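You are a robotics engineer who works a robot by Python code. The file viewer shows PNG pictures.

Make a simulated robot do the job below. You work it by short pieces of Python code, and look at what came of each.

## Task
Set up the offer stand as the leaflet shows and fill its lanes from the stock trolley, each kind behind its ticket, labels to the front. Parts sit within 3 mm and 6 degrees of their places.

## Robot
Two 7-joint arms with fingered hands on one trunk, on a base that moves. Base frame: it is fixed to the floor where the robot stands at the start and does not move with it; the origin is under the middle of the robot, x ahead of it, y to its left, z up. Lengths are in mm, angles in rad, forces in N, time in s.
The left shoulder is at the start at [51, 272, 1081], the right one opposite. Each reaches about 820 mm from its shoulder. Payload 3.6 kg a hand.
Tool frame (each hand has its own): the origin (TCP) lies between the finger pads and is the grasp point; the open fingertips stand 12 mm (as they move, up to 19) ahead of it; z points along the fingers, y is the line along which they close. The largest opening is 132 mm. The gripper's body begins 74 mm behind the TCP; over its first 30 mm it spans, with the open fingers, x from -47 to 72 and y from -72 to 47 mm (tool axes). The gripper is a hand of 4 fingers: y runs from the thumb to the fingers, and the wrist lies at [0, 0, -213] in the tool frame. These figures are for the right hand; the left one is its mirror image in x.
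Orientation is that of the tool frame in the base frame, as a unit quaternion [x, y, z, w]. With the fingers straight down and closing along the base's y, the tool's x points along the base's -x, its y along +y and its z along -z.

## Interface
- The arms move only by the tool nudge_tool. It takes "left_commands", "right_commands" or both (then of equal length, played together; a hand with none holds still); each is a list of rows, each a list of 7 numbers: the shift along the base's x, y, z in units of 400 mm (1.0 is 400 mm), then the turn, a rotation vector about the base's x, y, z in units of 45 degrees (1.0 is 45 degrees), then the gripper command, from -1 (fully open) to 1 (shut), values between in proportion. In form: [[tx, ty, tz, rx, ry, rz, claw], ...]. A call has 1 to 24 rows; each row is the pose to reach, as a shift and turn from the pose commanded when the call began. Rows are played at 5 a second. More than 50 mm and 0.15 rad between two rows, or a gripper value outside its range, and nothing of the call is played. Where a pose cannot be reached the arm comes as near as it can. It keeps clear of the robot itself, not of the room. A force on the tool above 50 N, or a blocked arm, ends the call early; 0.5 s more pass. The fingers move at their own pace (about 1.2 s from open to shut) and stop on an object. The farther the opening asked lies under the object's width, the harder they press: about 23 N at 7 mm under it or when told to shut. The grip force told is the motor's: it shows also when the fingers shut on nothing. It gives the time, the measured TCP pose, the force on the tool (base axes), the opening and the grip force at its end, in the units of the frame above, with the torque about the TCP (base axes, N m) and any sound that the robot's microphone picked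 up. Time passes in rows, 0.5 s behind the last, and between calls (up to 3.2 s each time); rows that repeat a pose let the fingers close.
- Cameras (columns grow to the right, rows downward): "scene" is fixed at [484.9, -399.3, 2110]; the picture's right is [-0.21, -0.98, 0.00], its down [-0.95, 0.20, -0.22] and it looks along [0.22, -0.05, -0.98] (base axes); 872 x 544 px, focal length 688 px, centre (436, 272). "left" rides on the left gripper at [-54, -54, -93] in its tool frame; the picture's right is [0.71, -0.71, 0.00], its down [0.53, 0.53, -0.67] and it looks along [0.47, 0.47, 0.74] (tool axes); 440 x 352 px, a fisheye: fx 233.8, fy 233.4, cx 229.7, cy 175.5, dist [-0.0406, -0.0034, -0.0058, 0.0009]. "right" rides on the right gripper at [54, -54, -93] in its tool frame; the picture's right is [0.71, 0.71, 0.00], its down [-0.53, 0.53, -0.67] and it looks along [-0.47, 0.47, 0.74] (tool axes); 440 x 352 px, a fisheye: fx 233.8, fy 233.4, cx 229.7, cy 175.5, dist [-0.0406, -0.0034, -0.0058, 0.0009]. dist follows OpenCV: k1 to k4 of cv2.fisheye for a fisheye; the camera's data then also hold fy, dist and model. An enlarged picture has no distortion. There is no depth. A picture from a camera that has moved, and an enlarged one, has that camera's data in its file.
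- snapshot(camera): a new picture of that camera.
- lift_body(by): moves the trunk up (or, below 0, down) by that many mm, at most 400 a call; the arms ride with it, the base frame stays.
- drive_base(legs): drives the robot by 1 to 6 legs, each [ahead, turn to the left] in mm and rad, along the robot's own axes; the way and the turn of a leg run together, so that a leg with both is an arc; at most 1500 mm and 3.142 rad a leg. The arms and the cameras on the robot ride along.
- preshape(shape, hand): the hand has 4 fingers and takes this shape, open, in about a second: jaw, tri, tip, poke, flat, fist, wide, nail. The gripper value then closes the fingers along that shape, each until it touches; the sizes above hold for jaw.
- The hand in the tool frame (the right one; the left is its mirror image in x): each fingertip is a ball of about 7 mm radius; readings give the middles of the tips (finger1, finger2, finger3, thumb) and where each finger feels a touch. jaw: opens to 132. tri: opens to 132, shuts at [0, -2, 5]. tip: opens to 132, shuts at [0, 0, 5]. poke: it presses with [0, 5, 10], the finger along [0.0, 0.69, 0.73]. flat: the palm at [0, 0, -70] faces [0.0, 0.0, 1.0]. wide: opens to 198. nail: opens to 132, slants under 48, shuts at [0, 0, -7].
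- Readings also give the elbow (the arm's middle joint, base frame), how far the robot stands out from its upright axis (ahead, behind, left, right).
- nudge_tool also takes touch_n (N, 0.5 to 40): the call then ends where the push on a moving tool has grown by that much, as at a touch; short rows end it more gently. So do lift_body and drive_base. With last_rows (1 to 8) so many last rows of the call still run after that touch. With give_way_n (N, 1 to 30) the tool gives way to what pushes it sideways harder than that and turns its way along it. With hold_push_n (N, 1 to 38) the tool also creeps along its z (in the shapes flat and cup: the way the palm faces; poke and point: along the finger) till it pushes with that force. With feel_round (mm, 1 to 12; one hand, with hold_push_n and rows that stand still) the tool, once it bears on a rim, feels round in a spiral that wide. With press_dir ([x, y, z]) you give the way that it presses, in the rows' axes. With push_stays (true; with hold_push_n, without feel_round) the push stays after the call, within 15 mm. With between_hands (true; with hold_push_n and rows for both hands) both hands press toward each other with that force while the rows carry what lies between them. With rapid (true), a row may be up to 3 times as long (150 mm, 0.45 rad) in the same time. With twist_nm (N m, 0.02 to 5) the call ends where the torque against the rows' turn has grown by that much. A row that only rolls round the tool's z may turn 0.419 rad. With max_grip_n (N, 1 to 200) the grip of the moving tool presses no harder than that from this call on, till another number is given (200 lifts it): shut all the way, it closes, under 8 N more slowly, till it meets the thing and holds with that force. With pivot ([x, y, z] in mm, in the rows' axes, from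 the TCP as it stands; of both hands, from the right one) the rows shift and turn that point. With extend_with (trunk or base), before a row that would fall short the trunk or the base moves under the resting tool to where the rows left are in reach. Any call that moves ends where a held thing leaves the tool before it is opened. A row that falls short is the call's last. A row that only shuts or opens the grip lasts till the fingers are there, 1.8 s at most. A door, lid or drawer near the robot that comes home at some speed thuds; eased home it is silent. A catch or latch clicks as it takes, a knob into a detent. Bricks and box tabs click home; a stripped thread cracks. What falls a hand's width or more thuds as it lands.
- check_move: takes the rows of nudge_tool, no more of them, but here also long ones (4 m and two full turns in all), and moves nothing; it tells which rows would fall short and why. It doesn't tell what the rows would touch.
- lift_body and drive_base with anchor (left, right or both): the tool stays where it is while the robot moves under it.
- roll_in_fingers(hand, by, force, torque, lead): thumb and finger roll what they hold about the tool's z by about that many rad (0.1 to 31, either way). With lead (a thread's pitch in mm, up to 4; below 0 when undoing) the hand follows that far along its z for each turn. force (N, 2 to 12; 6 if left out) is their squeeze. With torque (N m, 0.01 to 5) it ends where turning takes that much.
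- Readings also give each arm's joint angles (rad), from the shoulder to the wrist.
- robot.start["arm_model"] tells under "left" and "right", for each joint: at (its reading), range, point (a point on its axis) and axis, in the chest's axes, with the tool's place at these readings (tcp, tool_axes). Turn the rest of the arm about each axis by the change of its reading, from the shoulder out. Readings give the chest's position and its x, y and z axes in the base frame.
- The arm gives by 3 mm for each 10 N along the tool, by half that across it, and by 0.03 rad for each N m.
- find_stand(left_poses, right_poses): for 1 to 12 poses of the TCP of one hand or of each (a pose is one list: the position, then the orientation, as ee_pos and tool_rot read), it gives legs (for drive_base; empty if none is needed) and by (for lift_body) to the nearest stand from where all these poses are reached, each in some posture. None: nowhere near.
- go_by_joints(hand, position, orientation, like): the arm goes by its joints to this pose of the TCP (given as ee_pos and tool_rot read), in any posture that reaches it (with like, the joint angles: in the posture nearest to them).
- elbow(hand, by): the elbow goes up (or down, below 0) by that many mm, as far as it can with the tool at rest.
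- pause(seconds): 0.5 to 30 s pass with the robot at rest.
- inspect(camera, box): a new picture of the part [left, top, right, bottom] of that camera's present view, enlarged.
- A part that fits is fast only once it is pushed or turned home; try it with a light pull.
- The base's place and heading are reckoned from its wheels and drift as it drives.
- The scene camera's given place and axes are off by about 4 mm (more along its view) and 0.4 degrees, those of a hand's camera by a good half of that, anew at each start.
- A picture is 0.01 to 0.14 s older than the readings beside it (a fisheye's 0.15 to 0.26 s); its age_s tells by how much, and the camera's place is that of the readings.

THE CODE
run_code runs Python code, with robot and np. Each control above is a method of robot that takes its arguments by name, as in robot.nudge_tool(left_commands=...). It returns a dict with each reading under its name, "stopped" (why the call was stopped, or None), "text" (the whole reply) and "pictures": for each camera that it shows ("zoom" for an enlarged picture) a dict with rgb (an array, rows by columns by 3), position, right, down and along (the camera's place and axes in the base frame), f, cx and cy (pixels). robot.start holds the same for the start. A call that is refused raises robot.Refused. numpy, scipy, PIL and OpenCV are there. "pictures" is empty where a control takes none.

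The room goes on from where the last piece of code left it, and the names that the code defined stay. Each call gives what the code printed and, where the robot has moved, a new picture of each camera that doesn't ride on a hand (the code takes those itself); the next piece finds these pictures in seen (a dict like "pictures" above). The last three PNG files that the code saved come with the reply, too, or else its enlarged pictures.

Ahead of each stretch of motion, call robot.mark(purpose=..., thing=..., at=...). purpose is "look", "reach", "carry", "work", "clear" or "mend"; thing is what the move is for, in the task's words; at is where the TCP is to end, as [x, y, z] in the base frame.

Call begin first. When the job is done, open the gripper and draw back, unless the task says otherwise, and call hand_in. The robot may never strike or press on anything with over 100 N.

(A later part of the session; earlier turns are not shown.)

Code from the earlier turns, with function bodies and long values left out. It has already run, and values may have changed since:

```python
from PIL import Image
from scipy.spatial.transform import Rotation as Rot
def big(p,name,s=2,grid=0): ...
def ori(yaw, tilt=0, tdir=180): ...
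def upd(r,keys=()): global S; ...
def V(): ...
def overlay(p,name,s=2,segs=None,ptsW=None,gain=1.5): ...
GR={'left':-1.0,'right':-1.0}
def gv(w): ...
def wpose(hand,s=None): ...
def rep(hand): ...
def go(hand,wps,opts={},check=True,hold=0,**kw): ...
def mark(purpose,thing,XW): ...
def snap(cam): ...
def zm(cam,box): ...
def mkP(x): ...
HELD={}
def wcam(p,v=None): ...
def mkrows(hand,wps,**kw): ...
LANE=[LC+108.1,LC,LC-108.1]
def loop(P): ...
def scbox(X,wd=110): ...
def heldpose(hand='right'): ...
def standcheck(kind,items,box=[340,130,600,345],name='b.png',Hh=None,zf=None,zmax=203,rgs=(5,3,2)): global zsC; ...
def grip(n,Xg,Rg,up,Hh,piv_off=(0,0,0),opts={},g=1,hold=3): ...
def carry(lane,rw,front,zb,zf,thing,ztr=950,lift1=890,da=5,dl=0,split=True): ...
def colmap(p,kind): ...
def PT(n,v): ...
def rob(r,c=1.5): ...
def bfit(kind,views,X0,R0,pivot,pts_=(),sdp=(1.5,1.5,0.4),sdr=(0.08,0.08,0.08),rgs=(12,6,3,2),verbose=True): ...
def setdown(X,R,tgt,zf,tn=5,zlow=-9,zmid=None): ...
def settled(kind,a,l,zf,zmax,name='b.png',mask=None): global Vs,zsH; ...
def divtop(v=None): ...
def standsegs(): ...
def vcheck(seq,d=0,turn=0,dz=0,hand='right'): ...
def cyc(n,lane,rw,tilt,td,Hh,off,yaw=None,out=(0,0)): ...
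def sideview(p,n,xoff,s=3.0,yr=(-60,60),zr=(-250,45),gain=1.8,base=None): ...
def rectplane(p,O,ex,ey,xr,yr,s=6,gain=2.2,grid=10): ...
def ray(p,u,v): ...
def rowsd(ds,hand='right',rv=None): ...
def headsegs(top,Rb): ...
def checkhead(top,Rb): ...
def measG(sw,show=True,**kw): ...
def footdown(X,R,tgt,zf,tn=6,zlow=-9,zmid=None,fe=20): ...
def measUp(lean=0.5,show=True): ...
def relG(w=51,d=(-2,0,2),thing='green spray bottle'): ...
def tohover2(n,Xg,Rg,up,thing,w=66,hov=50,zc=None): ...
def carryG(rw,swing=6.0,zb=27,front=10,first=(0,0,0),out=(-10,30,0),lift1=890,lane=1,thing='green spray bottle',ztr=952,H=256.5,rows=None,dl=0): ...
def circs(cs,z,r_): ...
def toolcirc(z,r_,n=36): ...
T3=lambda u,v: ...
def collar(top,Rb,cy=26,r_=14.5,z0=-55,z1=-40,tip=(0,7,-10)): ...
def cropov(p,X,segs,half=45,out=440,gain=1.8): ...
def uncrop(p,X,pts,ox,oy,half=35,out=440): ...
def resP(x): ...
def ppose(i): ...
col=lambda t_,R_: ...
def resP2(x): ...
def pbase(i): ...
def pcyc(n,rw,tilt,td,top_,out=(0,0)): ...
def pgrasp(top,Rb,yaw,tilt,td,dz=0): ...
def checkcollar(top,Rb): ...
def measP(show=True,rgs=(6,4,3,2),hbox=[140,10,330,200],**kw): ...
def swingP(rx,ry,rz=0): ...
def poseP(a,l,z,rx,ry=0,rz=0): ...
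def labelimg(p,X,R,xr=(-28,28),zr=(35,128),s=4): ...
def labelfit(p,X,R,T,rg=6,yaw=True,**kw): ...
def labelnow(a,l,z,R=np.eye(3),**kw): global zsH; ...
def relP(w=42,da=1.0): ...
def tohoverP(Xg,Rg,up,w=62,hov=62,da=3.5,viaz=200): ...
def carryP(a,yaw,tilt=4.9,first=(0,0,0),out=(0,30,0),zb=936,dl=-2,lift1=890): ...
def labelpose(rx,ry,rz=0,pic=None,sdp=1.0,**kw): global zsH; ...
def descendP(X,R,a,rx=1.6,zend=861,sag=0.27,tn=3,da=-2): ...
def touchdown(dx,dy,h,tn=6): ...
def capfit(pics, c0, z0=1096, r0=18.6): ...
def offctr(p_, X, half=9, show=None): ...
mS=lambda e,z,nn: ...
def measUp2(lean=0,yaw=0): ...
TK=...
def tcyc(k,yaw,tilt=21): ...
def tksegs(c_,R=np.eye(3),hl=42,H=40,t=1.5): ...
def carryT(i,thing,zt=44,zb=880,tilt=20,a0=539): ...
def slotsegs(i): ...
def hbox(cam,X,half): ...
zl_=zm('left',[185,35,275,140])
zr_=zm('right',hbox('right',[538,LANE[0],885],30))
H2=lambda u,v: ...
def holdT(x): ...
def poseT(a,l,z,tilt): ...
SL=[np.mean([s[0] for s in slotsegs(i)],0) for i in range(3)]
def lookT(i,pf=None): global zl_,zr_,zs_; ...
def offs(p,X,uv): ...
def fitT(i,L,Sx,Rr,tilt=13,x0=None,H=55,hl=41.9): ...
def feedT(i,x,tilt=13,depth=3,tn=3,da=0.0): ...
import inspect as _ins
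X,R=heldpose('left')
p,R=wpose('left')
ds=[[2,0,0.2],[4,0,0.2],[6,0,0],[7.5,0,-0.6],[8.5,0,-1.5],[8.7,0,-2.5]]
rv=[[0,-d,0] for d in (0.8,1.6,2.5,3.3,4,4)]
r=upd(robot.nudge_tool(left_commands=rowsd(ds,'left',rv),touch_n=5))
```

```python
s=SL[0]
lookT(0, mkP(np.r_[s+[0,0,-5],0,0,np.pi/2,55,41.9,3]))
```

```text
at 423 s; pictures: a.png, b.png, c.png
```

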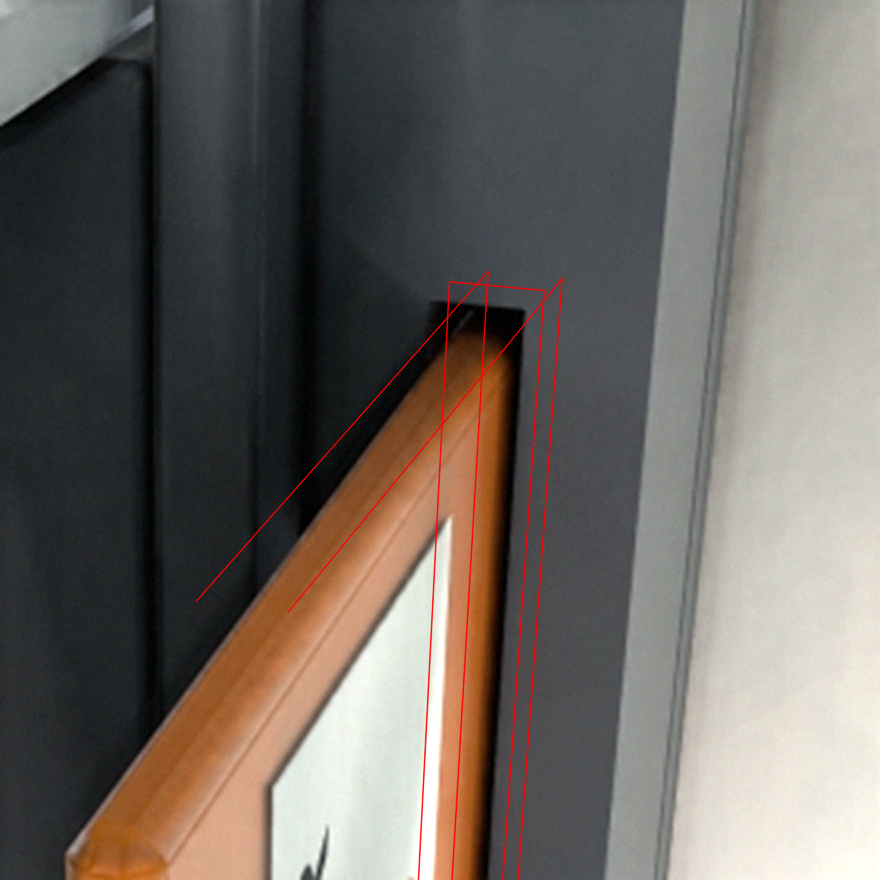

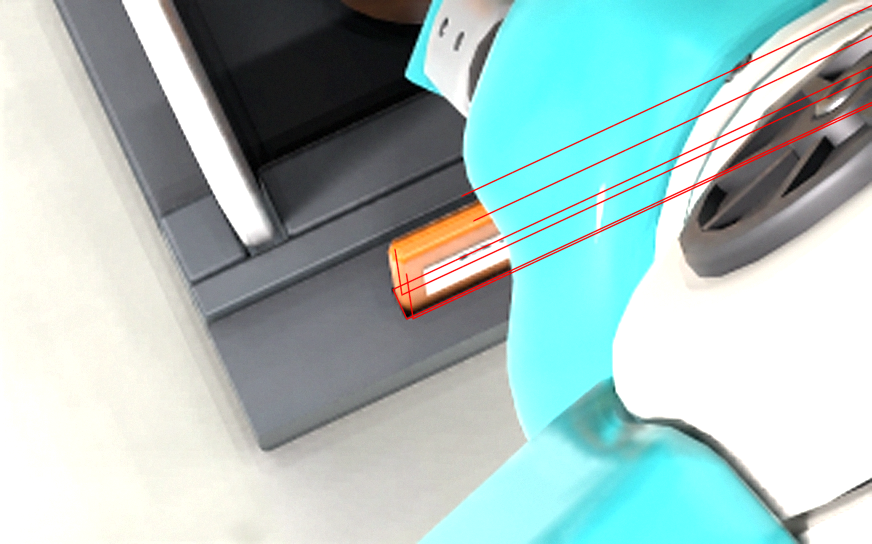

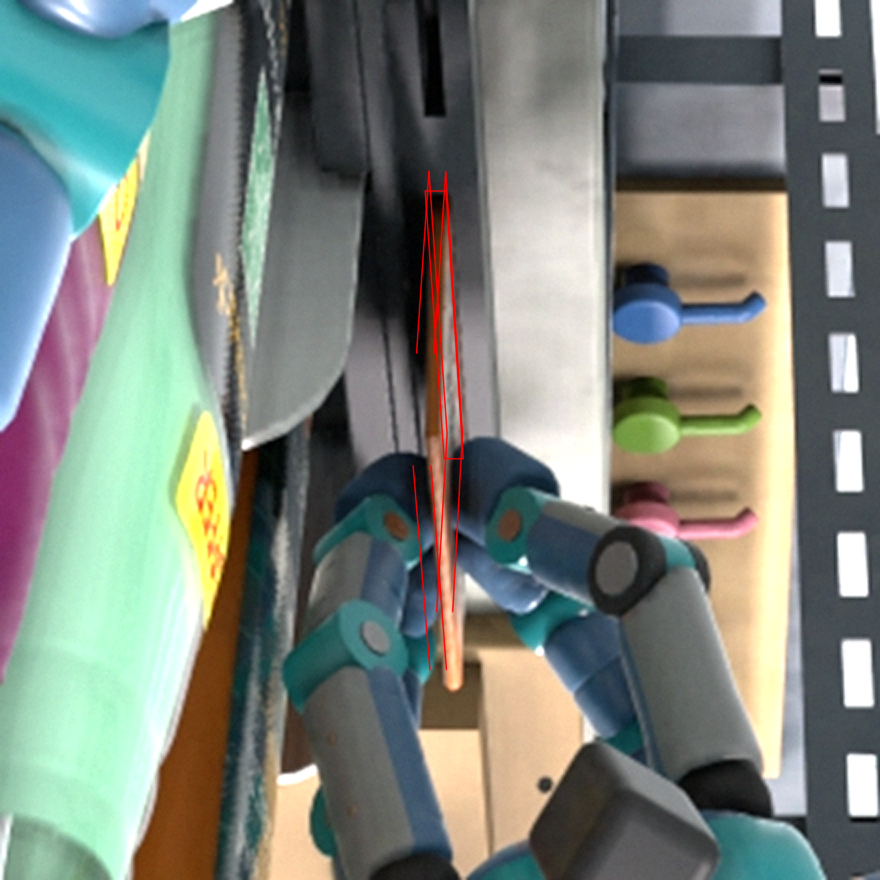

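```python
ds=[[0.9,0,-1.0],[1.6,0,-2.5],[2.0,0,-4],[2.1,0,-5.5],[2.1,0,-7],[2.1,0,-8.5],[2.1,0,-10],[2.1,0,-11.5],[2.1,0,-13]]
rv=[[0,0,min(0.15*(k+1),0.5)] for k in range(len(ds))]
r=upd(robot.nudge_tool(left_commands=rowsd(ds,'left',rv),touch_n=6)); rep('left'); print(r['stopped']); print(r['text'][:600])
```

```text
STOPPED: stopped in row 6 (left hand): the force on the tool changed by as much as was asked; the commanded pose now lies on the row's line, as far along as the tool got
left W [ 539.  -589.4  906.6] yaw -42.93 zaxis [ 297.   17. -955.] F [-5.7 -0.3  3.9] M [ 56. 182. 130.] w 4.8 gf 7.2 t 424.9
   left_touch: [[-6.1, -2.3, 4.0], [3.3, 6.0, 5.6], [7.6, 4.2, 11.9], [-2.7, -5.3, 6.7]]
stopped in row 6 (left hand): the force on the tool changed by as much as was asked; the commanded pose now lies on the row's line, as far along as the tool got
clock: 424.9
left_ee_pos: [671.8, -444.5, 906.6]
left_tool_rot: [0.256, 0.955, 0.081, 0.127]
left_contact_force: [-5.4, -1.7, 3.9]
left_ft_torque: [0.01, 0.19, 0.13]
left_grip_width: 4.8
left_grasp_force: 7.2
left_shape: jaw
left_fingertips: [[-9.2, 0.5, 5.7], [0.4, 9.3, 5.9], [8.9, -0.2, 4.4], [-0.1, -7.7, 3.9]]
left_touch: [[-6.1, -2.3, 4.0], [3.3, 6.0, 5.6], [7.6, 4.2, 11.9], [-2.7, -5.3, 6.7]]
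left_joint angles: [0.974, 0.583, -1.237, 1.925, -2.346, 1.503, -1.079]
left_elbow: [436.3, -234.7, 1118.0]
right_ee_pos: [743.4, -881.9, 1127.4]
right_tool_rot: [-0.495, 0.869, 0.001, 0.001]
right_c
at 425 s; pictures: scene
```

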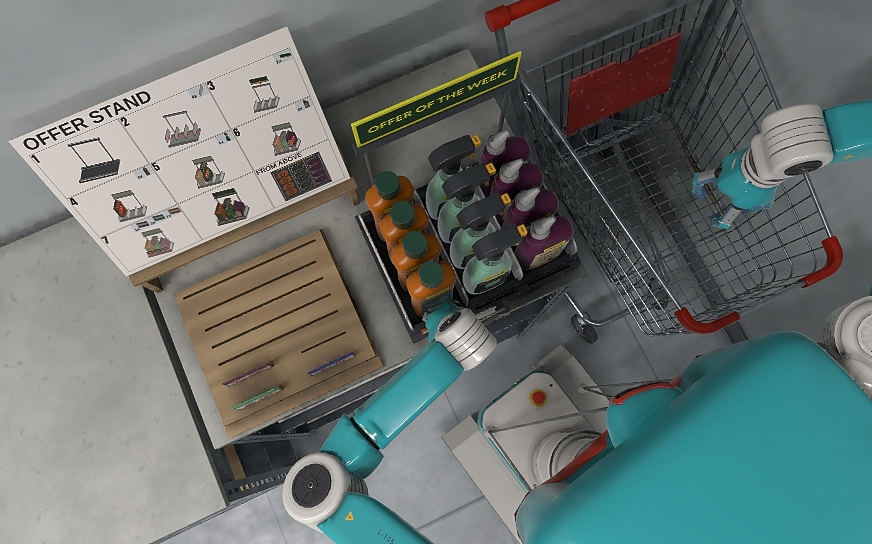

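```python
s=SL[0]
lookT(0, mkP(np.r_[s+[0,0,-14],0,0,np.pi/2,55,41.9,3]))
```

```text
at 425 s; pictures: a.png, b.png, c.png
```

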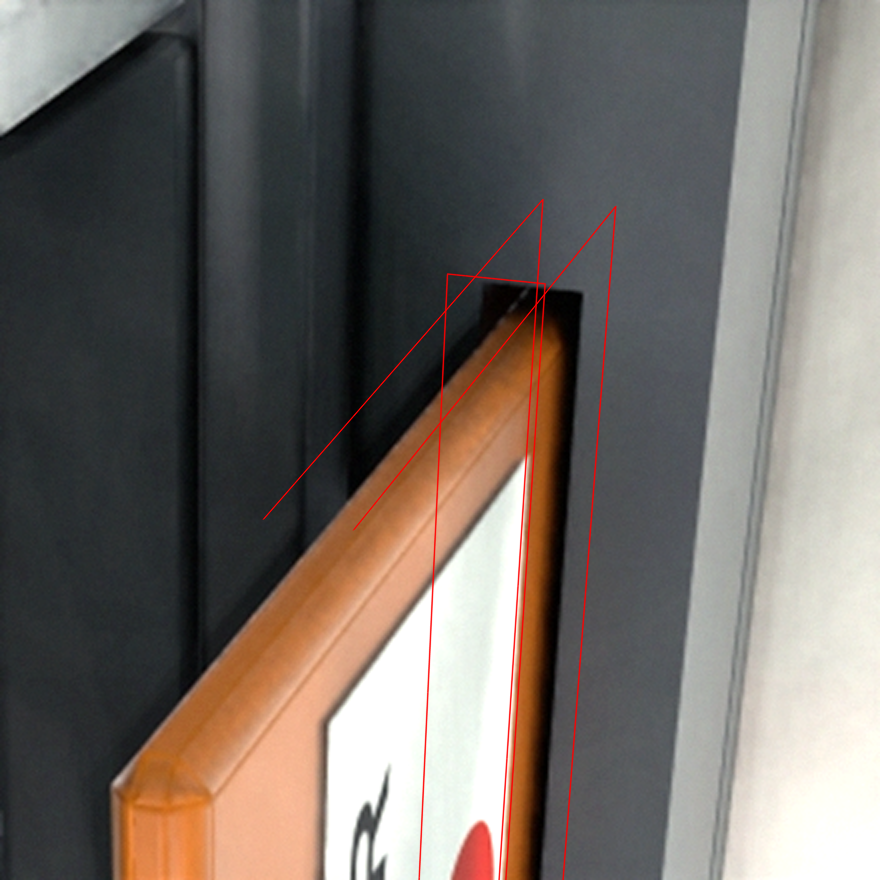

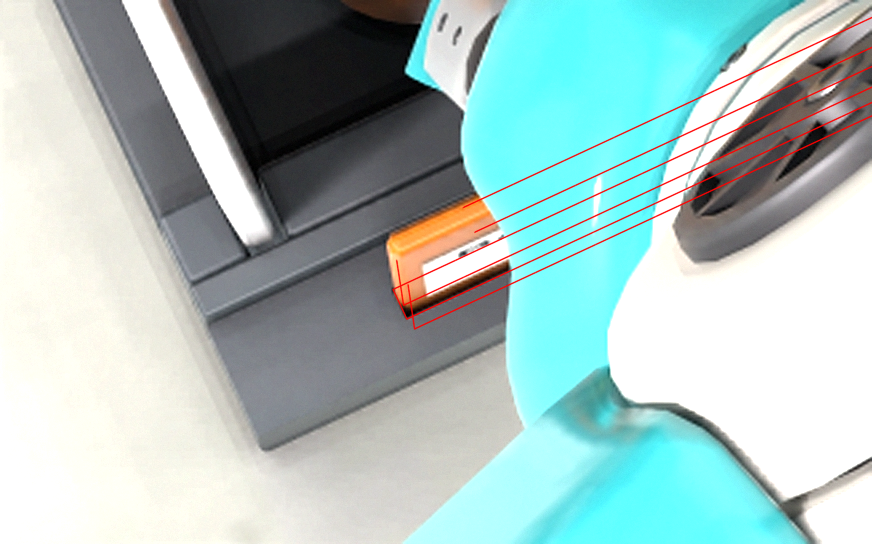

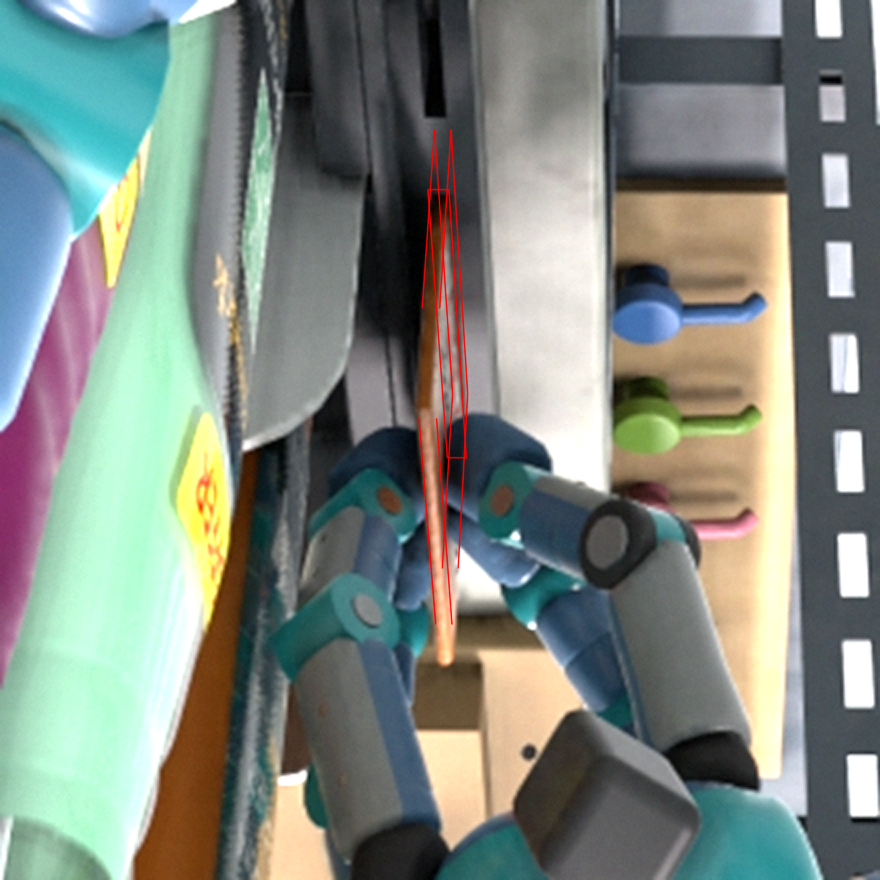

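```python
s=SL[0]
cR=wcam(zr_); cL=wcam(zl_)
def ona(c,uv,a):
    d=c['along']+c['right']*(uv[0]-c['cx'])/c['f']+c['down']*(uv[1]-c['cy'])/c['f']; t=(a-c['position'][0])/d[0]; return c['position']+t*d
def onl(c,uv,l):
    d=c['along']+c['right']*(uv[0]-c['cx'])/c['f']+c['down']*(uv[1]-c['cy'])/c['f']; t=(l-c['position'][1])/d[1]; return c['position']+t*d
print('R cam rt',onl(cR,H2(424,408),s[1]-41.9),'lt',onl(cR,H2(446,663),s[1]+41.9))
oL=offs(zl_,s+[0,-42.8,0],H2(532,289)); print(oL)
print('L cam rt',onl(cL,H2(163,790)+oL,s[1]-41.9), ona(cL,H2(163,790)+oL,541.3))
for nm,uv in (('label top right',(326,720)),('label bottom right',(528,455))): print(nm, ona(cL,H2(*uv)+oL,539.8))
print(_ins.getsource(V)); print(V())
z1=zm('scene',[120,195,200,265]); big(z1,'a.png') if False else Image.fromarray(np.asarray(z1['rgb'])).save('a.png')
z2=zm('scene',[210,345,370,425]); Image.fromarray(np.asarray(z2['rgb'])).save('b.png')
z3=snap('left'); Image.fromarray(np.asarray(z3['rgb'])).resize((880,704),Image.BICUBIC).save('c.png')
```

```text
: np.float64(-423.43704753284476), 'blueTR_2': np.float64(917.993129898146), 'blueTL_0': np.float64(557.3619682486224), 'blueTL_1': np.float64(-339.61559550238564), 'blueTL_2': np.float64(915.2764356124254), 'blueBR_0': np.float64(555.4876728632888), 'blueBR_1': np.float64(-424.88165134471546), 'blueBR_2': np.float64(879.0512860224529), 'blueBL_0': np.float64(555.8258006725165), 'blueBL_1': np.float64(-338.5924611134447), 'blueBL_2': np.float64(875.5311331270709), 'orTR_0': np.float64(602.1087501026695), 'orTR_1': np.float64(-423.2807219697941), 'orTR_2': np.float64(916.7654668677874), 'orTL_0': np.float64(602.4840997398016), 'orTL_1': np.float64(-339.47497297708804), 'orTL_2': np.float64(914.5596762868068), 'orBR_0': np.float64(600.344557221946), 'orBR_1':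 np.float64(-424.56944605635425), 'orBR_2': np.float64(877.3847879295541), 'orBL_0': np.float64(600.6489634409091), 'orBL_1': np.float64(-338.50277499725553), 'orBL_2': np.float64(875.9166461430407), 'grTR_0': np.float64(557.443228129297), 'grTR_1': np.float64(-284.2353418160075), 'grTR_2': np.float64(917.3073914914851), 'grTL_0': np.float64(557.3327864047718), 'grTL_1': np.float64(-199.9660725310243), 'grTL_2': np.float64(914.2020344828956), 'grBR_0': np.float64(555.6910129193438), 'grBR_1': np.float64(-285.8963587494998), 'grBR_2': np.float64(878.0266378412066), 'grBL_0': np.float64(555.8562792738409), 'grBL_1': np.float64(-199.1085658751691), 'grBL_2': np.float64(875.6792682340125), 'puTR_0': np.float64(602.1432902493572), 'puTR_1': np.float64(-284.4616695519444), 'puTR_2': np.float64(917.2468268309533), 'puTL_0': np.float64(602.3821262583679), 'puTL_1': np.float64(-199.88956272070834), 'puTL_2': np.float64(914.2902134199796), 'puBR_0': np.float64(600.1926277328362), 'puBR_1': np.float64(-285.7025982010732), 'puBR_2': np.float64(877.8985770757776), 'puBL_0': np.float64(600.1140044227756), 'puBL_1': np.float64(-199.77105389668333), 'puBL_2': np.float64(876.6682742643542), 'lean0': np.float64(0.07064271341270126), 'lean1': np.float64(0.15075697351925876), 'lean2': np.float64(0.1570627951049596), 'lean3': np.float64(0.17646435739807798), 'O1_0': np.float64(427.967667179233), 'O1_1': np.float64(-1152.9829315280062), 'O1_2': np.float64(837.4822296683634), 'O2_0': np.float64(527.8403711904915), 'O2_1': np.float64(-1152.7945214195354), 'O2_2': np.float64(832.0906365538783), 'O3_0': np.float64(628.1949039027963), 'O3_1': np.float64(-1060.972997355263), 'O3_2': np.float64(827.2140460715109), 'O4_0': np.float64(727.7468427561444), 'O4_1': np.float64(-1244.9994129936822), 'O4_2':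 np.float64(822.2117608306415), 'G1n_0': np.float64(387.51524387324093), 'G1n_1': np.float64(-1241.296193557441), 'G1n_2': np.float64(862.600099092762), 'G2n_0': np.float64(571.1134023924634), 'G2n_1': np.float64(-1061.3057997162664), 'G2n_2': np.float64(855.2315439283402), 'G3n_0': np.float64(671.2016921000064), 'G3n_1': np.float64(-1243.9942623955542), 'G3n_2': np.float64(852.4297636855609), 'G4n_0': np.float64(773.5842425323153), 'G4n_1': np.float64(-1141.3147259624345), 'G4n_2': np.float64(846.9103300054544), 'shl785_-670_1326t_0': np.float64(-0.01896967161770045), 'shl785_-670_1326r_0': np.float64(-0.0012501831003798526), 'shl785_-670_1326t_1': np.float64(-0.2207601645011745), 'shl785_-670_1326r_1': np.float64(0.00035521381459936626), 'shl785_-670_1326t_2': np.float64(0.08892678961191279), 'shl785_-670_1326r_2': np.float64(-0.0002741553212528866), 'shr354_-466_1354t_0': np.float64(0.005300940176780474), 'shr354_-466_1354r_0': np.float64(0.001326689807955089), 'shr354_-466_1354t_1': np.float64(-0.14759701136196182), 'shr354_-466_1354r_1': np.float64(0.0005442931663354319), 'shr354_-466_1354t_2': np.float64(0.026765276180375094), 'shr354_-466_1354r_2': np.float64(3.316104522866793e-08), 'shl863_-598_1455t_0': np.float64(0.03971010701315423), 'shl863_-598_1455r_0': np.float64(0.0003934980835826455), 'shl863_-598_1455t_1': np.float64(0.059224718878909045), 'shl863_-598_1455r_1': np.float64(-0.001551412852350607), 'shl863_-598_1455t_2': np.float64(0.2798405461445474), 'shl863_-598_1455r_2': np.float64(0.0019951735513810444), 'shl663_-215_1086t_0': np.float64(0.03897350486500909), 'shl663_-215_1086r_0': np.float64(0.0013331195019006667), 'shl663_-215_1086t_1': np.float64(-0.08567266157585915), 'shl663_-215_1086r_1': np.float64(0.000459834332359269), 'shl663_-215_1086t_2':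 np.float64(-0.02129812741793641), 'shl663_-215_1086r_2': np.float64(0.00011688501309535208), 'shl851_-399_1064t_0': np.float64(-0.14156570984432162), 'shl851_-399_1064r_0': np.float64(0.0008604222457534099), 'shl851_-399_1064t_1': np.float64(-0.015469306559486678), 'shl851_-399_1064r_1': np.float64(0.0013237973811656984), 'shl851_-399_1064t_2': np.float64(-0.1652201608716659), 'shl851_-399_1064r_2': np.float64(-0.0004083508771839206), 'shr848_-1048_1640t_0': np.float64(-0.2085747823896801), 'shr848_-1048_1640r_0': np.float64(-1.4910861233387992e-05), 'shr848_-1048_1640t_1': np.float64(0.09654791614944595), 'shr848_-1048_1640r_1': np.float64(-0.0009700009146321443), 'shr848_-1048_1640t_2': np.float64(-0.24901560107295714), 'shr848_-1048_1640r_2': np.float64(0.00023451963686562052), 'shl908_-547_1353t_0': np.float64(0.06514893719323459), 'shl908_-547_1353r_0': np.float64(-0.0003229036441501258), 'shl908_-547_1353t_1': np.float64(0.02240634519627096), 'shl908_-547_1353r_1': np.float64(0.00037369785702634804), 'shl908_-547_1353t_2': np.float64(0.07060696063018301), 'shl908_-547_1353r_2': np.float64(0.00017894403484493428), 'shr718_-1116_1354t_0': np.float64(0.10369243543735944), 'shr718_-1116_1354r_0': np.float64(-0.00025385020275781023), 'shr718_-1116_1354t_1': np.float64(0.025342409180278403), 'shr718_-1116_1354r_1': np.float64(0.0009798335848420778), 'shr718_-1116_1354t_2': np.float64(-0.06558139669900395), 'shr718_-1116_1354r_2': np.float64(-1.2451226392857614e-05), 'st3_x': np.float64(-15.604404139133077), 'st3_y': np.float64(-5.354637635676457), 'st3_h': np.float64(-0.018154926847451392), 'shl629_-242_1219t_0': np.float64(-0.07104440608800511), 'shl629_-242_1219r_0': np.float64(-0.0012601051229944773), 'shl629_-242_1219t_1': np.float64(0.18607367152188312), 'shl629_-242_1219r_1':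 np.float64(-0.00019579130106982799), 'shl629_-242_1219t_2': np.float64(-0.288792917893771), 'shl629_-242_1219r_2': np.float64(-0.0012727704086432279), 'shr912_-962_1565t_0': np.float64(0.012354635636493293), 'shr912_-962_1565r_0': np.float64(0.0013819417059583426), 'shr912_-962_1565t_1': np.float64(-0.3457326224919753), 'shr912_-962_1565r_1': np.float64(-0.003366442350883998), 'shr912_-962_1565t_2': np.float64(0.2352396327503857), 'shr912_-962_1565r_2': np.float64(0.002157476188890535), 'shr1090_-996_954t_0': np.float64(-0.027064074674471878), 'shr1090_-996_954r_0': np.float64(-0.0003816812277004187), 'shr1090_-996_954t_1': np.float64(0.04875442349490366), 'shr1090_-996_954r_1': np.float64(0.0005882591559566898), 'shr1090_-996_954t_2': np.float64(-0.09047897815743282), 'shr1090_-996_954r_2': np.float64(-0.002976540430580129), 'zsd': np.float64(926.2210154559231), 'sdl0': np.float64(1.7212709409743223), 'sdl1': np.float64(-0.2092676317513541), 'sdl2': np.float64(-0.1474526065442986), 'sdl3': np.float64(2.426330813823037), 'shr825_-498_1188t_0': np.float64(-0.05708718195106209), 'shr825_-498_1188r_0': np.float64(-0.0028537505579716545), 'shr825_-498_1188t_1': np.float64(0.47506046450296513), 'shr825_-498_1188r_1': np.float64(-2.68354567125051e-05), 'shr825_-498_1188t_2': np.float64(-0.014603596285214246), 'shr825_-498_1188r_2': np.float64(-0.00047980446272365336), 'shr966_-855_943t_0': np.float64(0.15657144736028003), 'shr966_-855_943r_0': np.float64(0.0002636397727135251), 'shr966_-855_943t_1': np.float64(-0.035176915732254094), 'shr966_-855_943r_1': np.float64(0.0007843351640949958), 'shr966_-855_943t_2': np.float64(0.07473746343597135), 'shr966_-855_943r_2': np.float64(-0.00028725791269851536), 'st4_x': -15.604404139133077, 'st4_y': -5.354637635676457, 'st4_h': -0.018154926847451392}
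at 425 s; pictures: a.png, b.png, c.png
```

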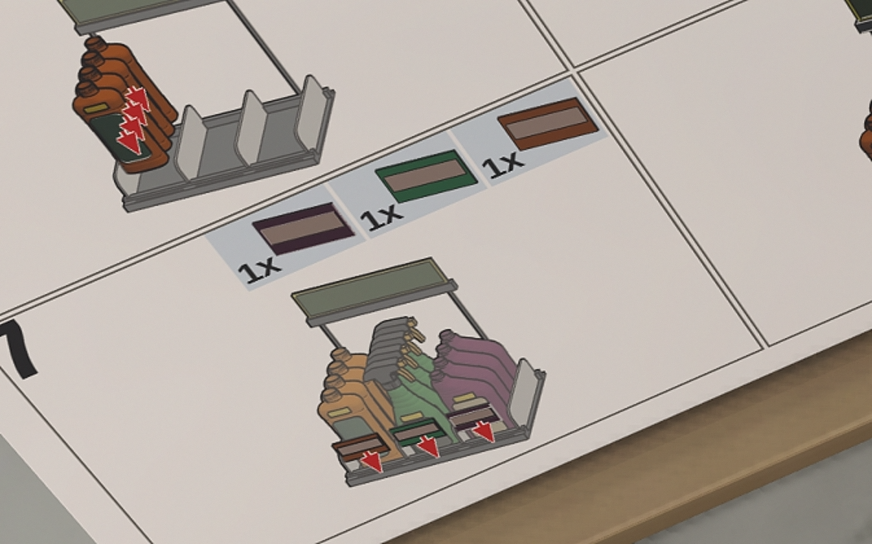

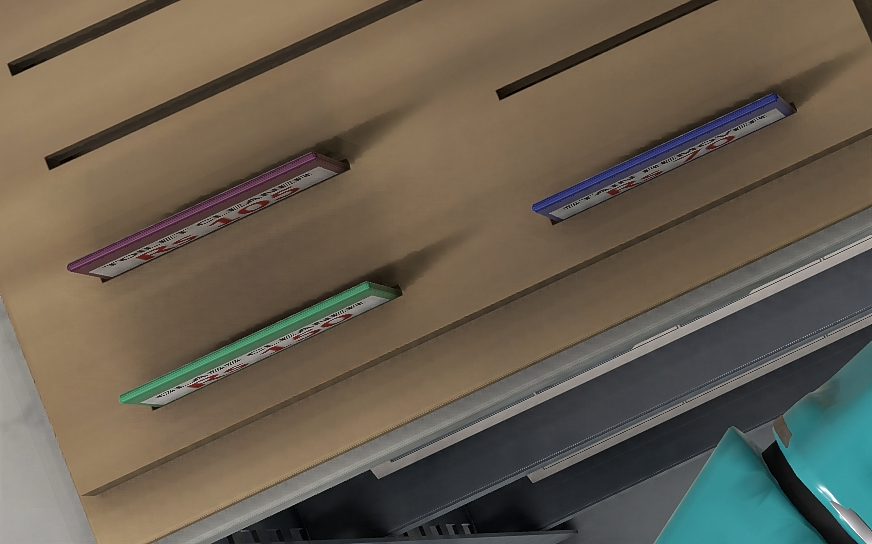

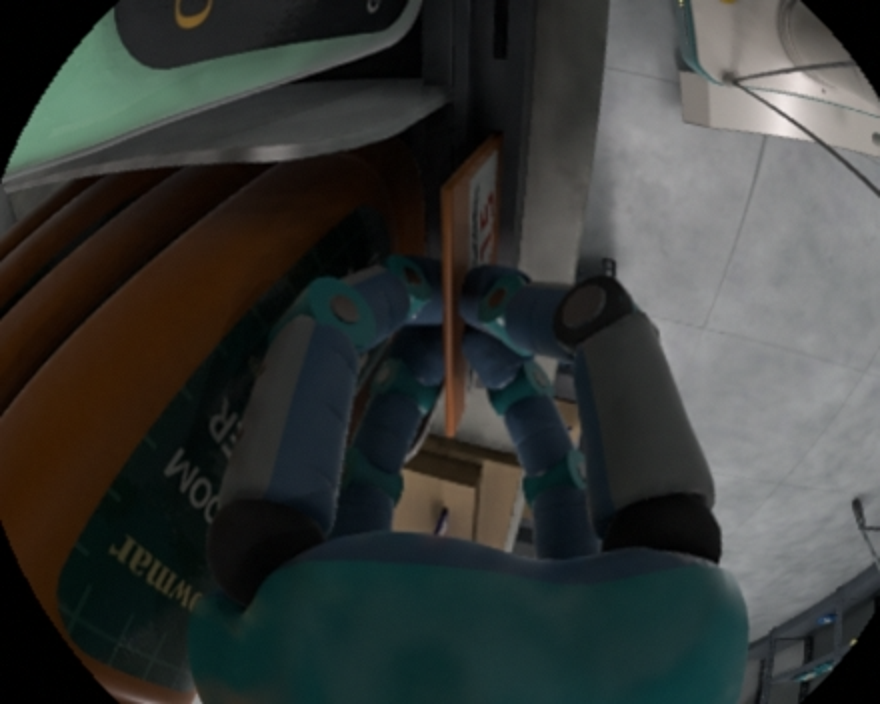

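```python
print('R cam rt',onl(cR,H2(424,408),s[1]-41.9),'lt',onl(cR,H2(446,663),s[1]+41.9))
print(oL)
print('L cam rt',onl(cL,H2(163,790)+oL,s[1]-41.9), ona(cL,H2(163,790)+oL,541.3))
for nm,uv in (('label top right',(326,720)),('label bottom right',(528,455))): print(nm, ona(cL,H2(*uv)+oL,539.8), onl(cL,H2(*uv)+oL,s[1]-38))
v=V(); print({k:round(float(x),2) for k,x in v.items() if len(k)<=5 and '_' not in k})
```

```text
R cam rt [ 541.2 -631.5  911.2] lt [ 541.  -547.7  910.7]
[-18.1  -6.3]
L cam rt [ 540.4 -631.5  911.5] [ 541.3 -630.3  909. ]
label top right [ 539.8 -628.3  897.8] [ 540.3 -627.6  896. ]
label bottom right [ 539.8 -628.3  872.1] [ 540.3 -627.6  869.7]
{'P': 107.95, 'zr': 871.46, 'zt': 866.6, 'hl': 115.32, 'hb': 107.47, 'nw': 2.44, 'ta': 541.27, 'tl': 42.73, 'tw': 1.86, 'zh': 1162.15, 'ha': 795.8, 'hhl': 130.85, 'hw': 2.43, 'zy': 876.06, 'yl': -311.92, 'ya': 644.05, 'yp': 33.79, 'yh': 0.0, 'yhl': 115.21, 'yw': 2.32, 'zd': 931.32, 'lean0': 0.07, 'lean1': 0.15, 'lean2': 0.16, 'lean3': 0.18, 'zsd': 926.22, 'sdl0': 1.72, 'sdl1': -0.21, 'sdl2': -0.15, 'sdl3': 2.43}
at 425 s; pictures: none, as the robot has not moved
```

```python
ds=[[-0.15*min(k,3),0,-1.1*k] for k in range(1,10)]
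r=upd(robot.nudge_tool(left_commands=rowsd(ds,'left'),touch_n=9)); rep('left'); print(r['stopped']); print([l for l in r['text'].split('\n') if 'sound' in l.lower() or 'click' in l.lower()])
```

```text
STOPPED: stopped in row 6 (left hand): the force on the tool changed by as much as was asked; the commanded pose now lies on the row's line, as far along as the tool got
left W [ 539.  -590.8  904.5] yaw -42.88 zaxis [ 305.   19. -952.] F [-5.  -0.9  2. ] M [-36. 143.  30.] w 5.0 gf 6.8 t 426.7
   left_touch: [[-5.2, -1.8, 3.9], [2.2, 6.4, 4.8], [8.3, 2.7, 11.7], [-2.6, -6.6, 7.8]]
stopped in row 6 (left hand): the force on the tool changed by as much as was asked; the commanded pose now lies on the row's line, as far along as the tool got
[]
at 427 s; pictures: scene
```

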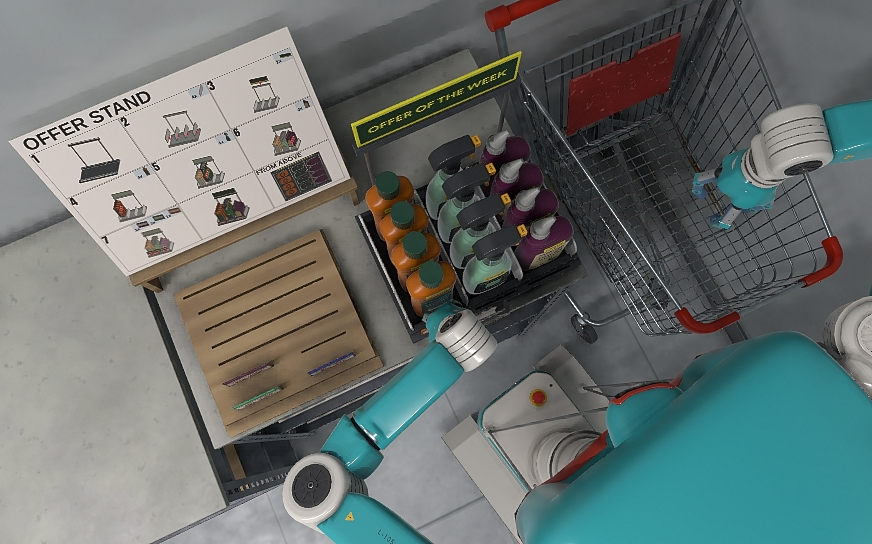

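```python
lookT(0, mkP(np.r_[s+[0,0,-12],0,0,np.pi/2,55,41.9,3]))
```

```text
at 427 s; pictures: a.png, b.png, c.png
```

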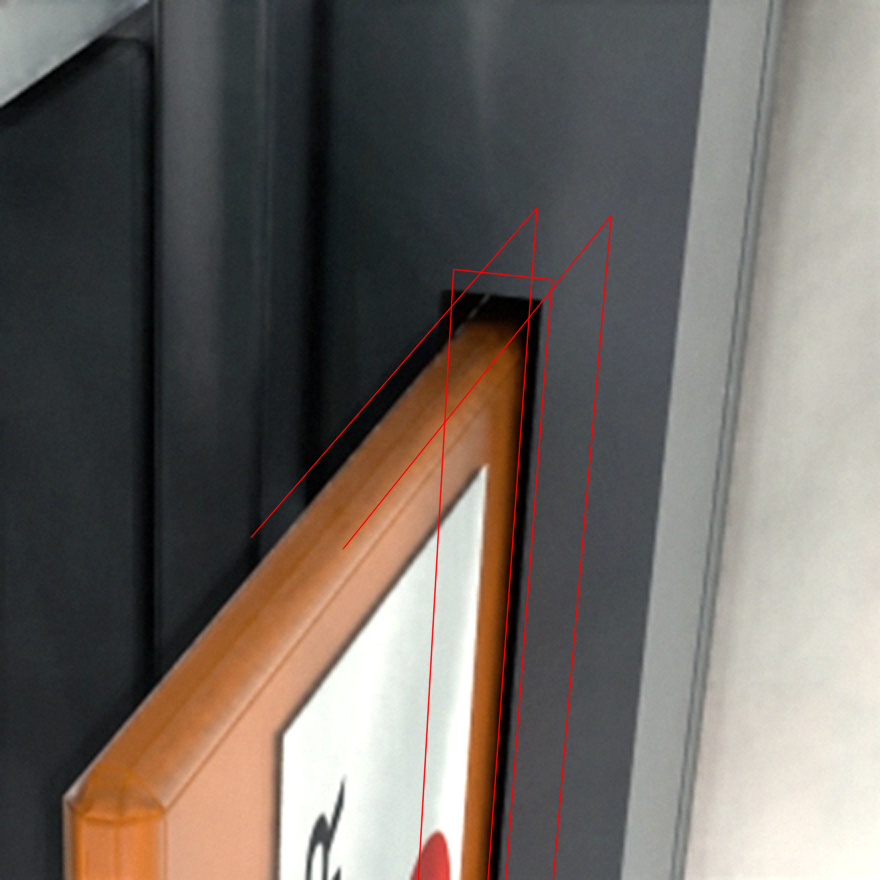

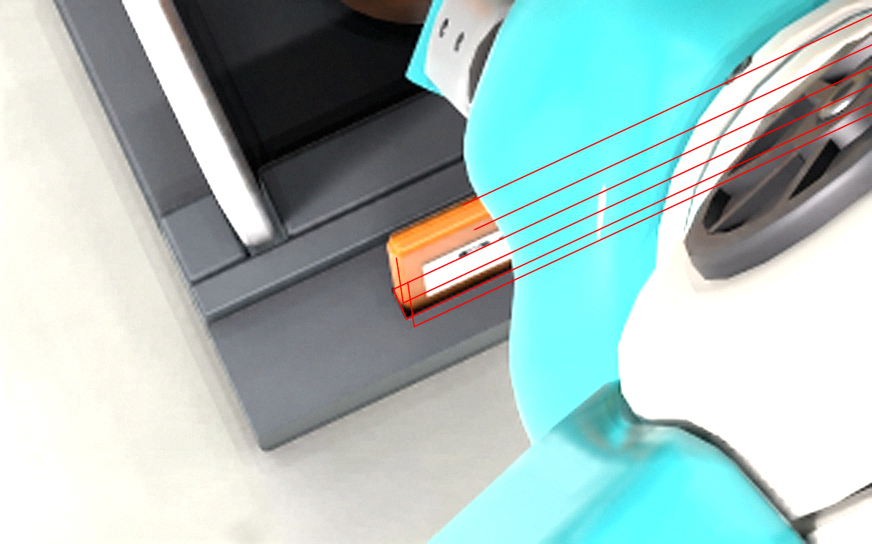

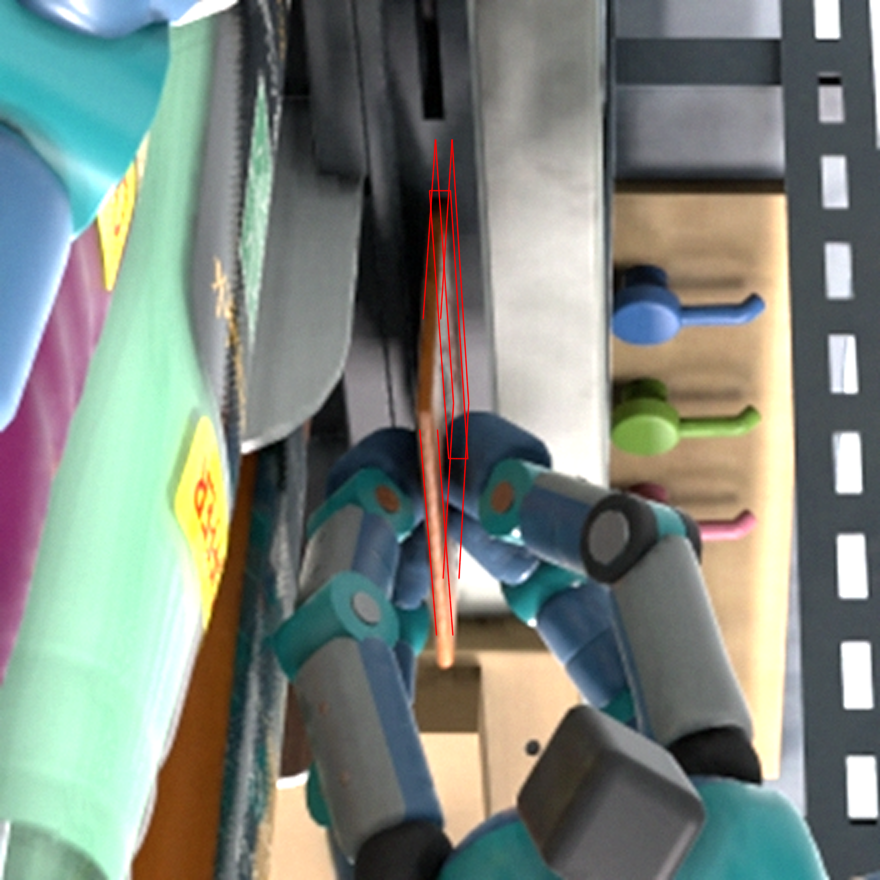

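```python
cR=wcam(zr_); oR=offs(zr_,s+[0,-42.8,0],H2(456,459)); print(oR)
for l_ in (-600,-610,-620): print(l_, onl(cR,H2(272,640),l_), onl(cR,H2(328,480),l_))
print('R cam rt',onl(cR,H2(424,411),s[1]-41.9),'lt',onl(cR,H2(446,664),s[1]+41.9))
z=zm('right',hbox('right',s+[5,0,70],55)); overlay(z,'a.png',2,[(np.array([564,LANE[0],860]),np.array([564,LANE[0],1000]))],gain=2)
```

```text
[  -8.2 -134.5]
-600 [ 567.2 -600.   935.8] [ 560.1 -600.   905. ]
-610 [ 565.9 -610.   941.5] [ 559.  -610.   911.3]
-620 [ 564.6 -620.   947.2] [ 557.9 -620.   917.6]
R cam rt [ 541.5 -631.5  911.5] lt [ 541.2 -547.7  910.7]
at 427 s; pictures: a.png
```

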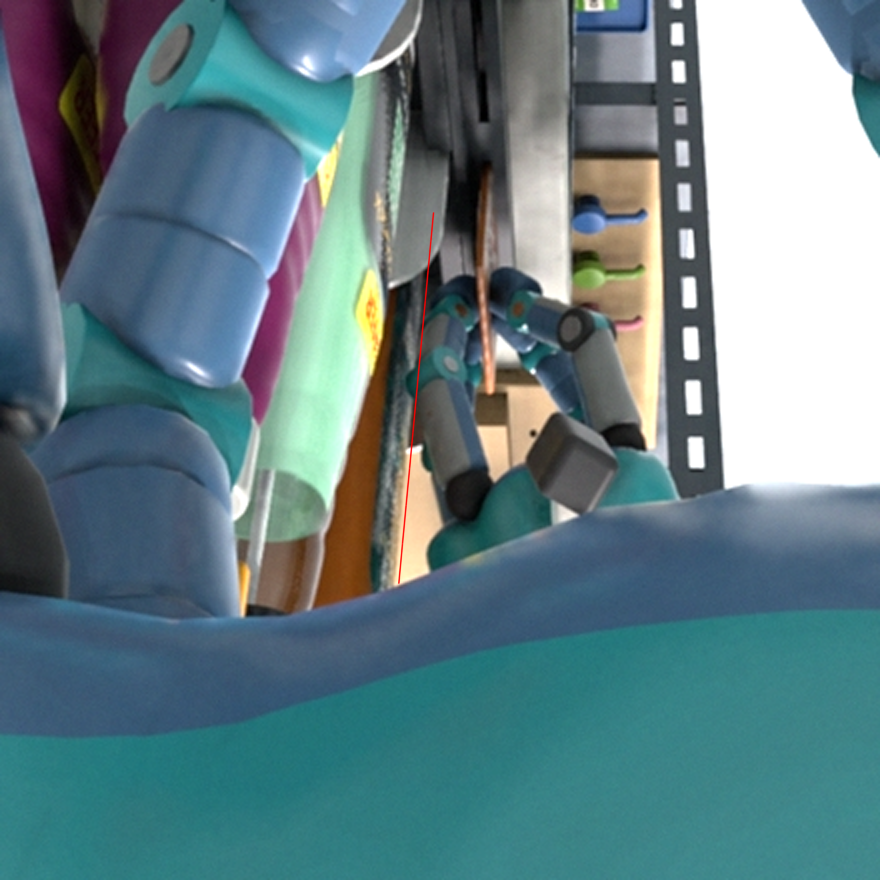

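```python
p,R=wpose('left'); tip=p+R[:,2]*5
mark('clear','orange ticket',[530,LANE[0],945])
def tl(d): return Rot.from_rotvec([0,-np.radians(d),0]).as_matrix()@R
ds=[];rv=[];gs=[]
for d,dz,w in [(1.5,0.3,9),(3.5,0.6,13),(4,2,14),(4,8,14),(4,17,14),(4,26,14)]:
    ds.append(tip+[0,0,dz]-tl(d)[:,2]*5-p); rv.append([0,-d,0]); gs.append(gv(w))
rows=rowsd(ds,'left',rv)
for q,g in zip(rows,gs): q[6]=g
r=upd(robot.nudge_tool(left_commands=rows)); GR['left']=gs[-1]; rep('left'); print(r['stopped'])
```

```text
left W [ 540.1 -588.6  929.5] yaw -42.16 zaxis [ 379.   17. -925.] F [-0.4  0.3 -0.9] M [ 31. -39.  10.] w 16.1 gf 0.1 t 429.2
None
at 429 s; pictures: scene
```

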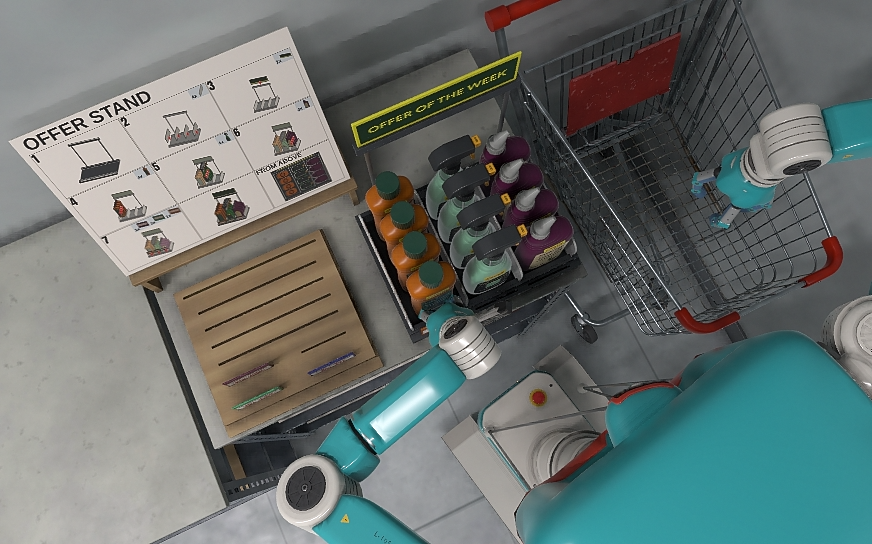

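```python
lookT(0, mkP(np.r_[s+[0,0,-10],0,0,np.pi/2,55,41.9,3]))
```

```text
at 429 s; pictures: a.png, b.png, c.png
```

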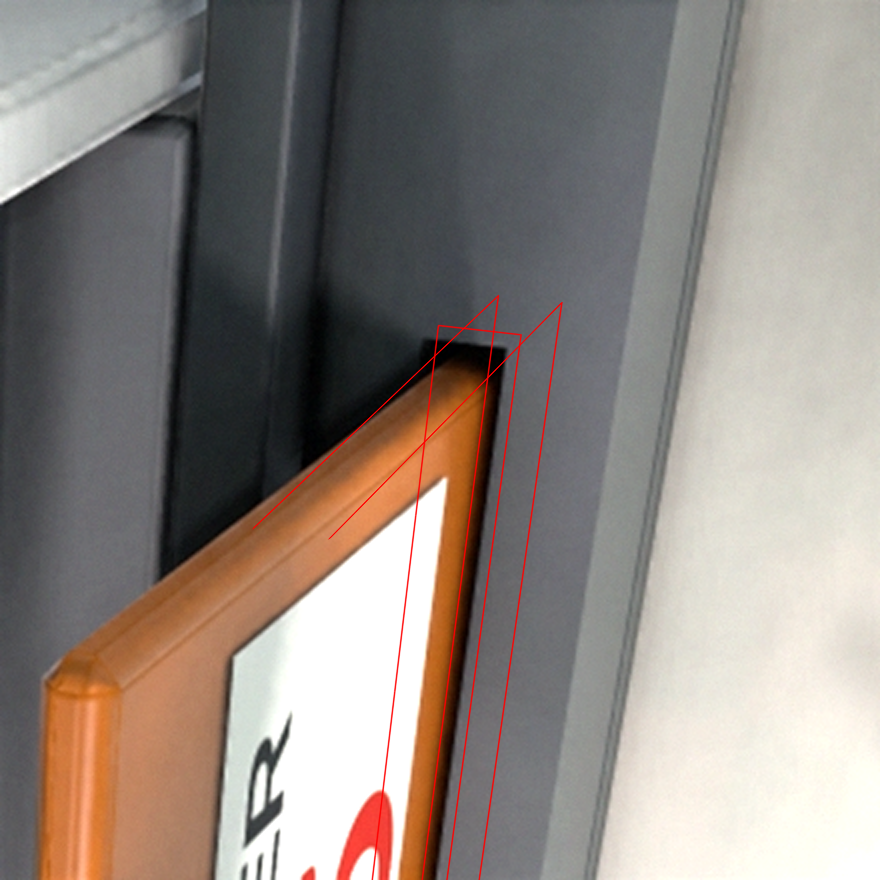

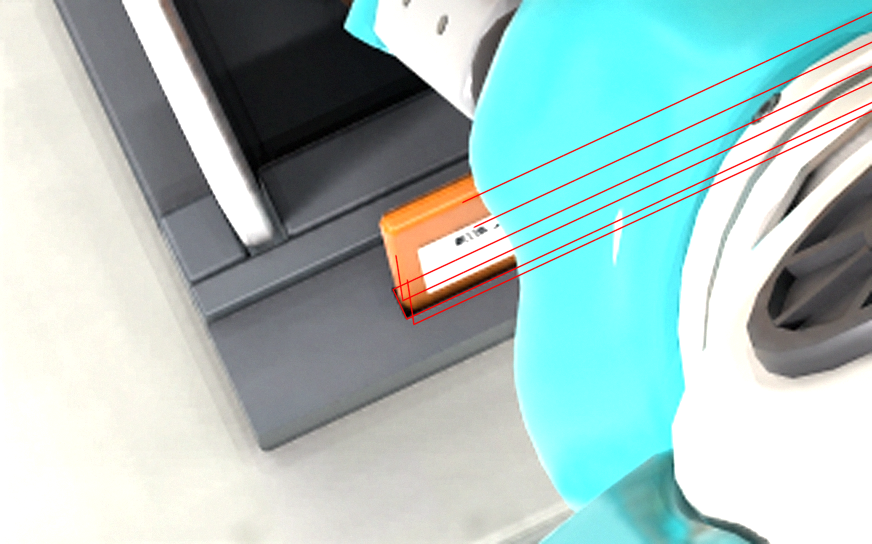

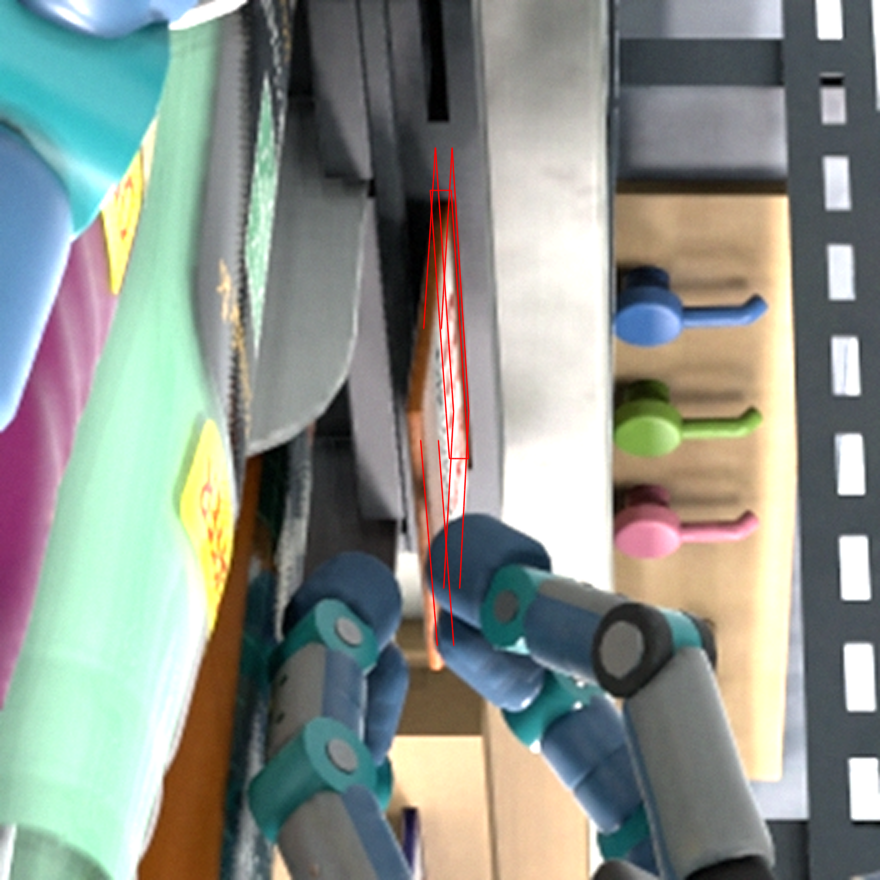

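```python
c_,i_=TK['gr']; Rg=ori(-45); Xg=c_+[0,0,-5.5]
mark('reach','green ticket',Xg)
p,R=wpose('left')
w=[(np.array([522,-585,952]),ori(-45,21,180),gv(14)),(np.array([508,-520,978]),ori(-45,16,180),gv(14)),(np.array([525,-400,988]),ori(-45,6,180),gv(28)),(Xg+[-3,-18,70],Rg,gv(28)),(Xg+[0,0,38],Rg,gv(28))]
print(len(mkrows('left',w,step=35,blend=25)))
r=go('left',w,step=35,blend=25)
```

```text
13
left W [ 557.6 -241.3  948.7] yaw -45.20 zaxis [   -5.    -4. -1000.] F [ 0.1 -0.4 -0.6] M [-61. -36. -30.] w 28.9 gf 0.1 t 432.4
at 432 s; pictures: scene
```

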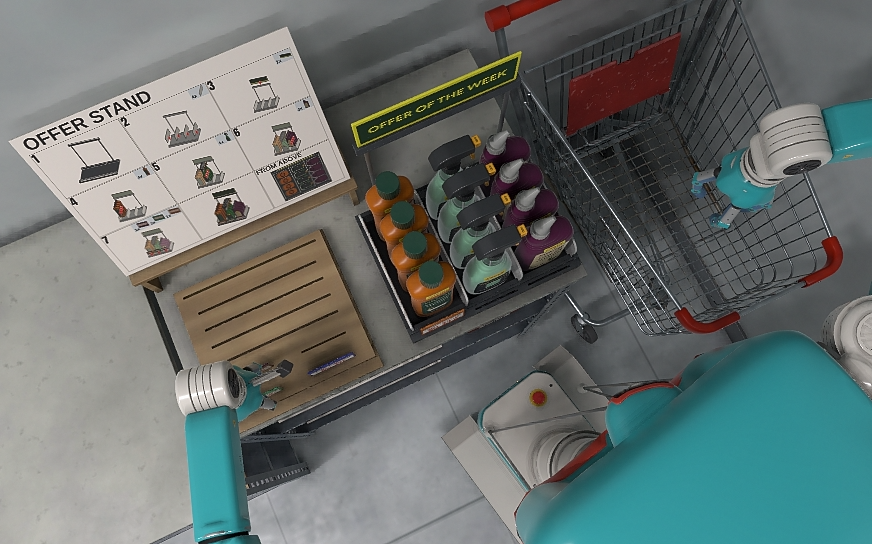

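```python
z=zm('left',[140,30,320,230]); overlay(z,'a.png',2,tksegs(c_)+tksegs(TK['pu'][0]),gain=1.5)
z2=zm('scene',scbox(np.array([600,-640,920]),110)); Image.fromarray(np.asarray(z2['rgb'])).save('b.png')
rep('left')
```

```text
left W [ 557.6 -241.3  948.7] yaw -45.20 zaxis [   -5.    -4. -1000.] F [ 0.1 -0.4 -0.6] M [-61. -36. -30.] w 28.9 gf 0.1 t 432.4
at 432 s; pictures: a.png, b.png
```

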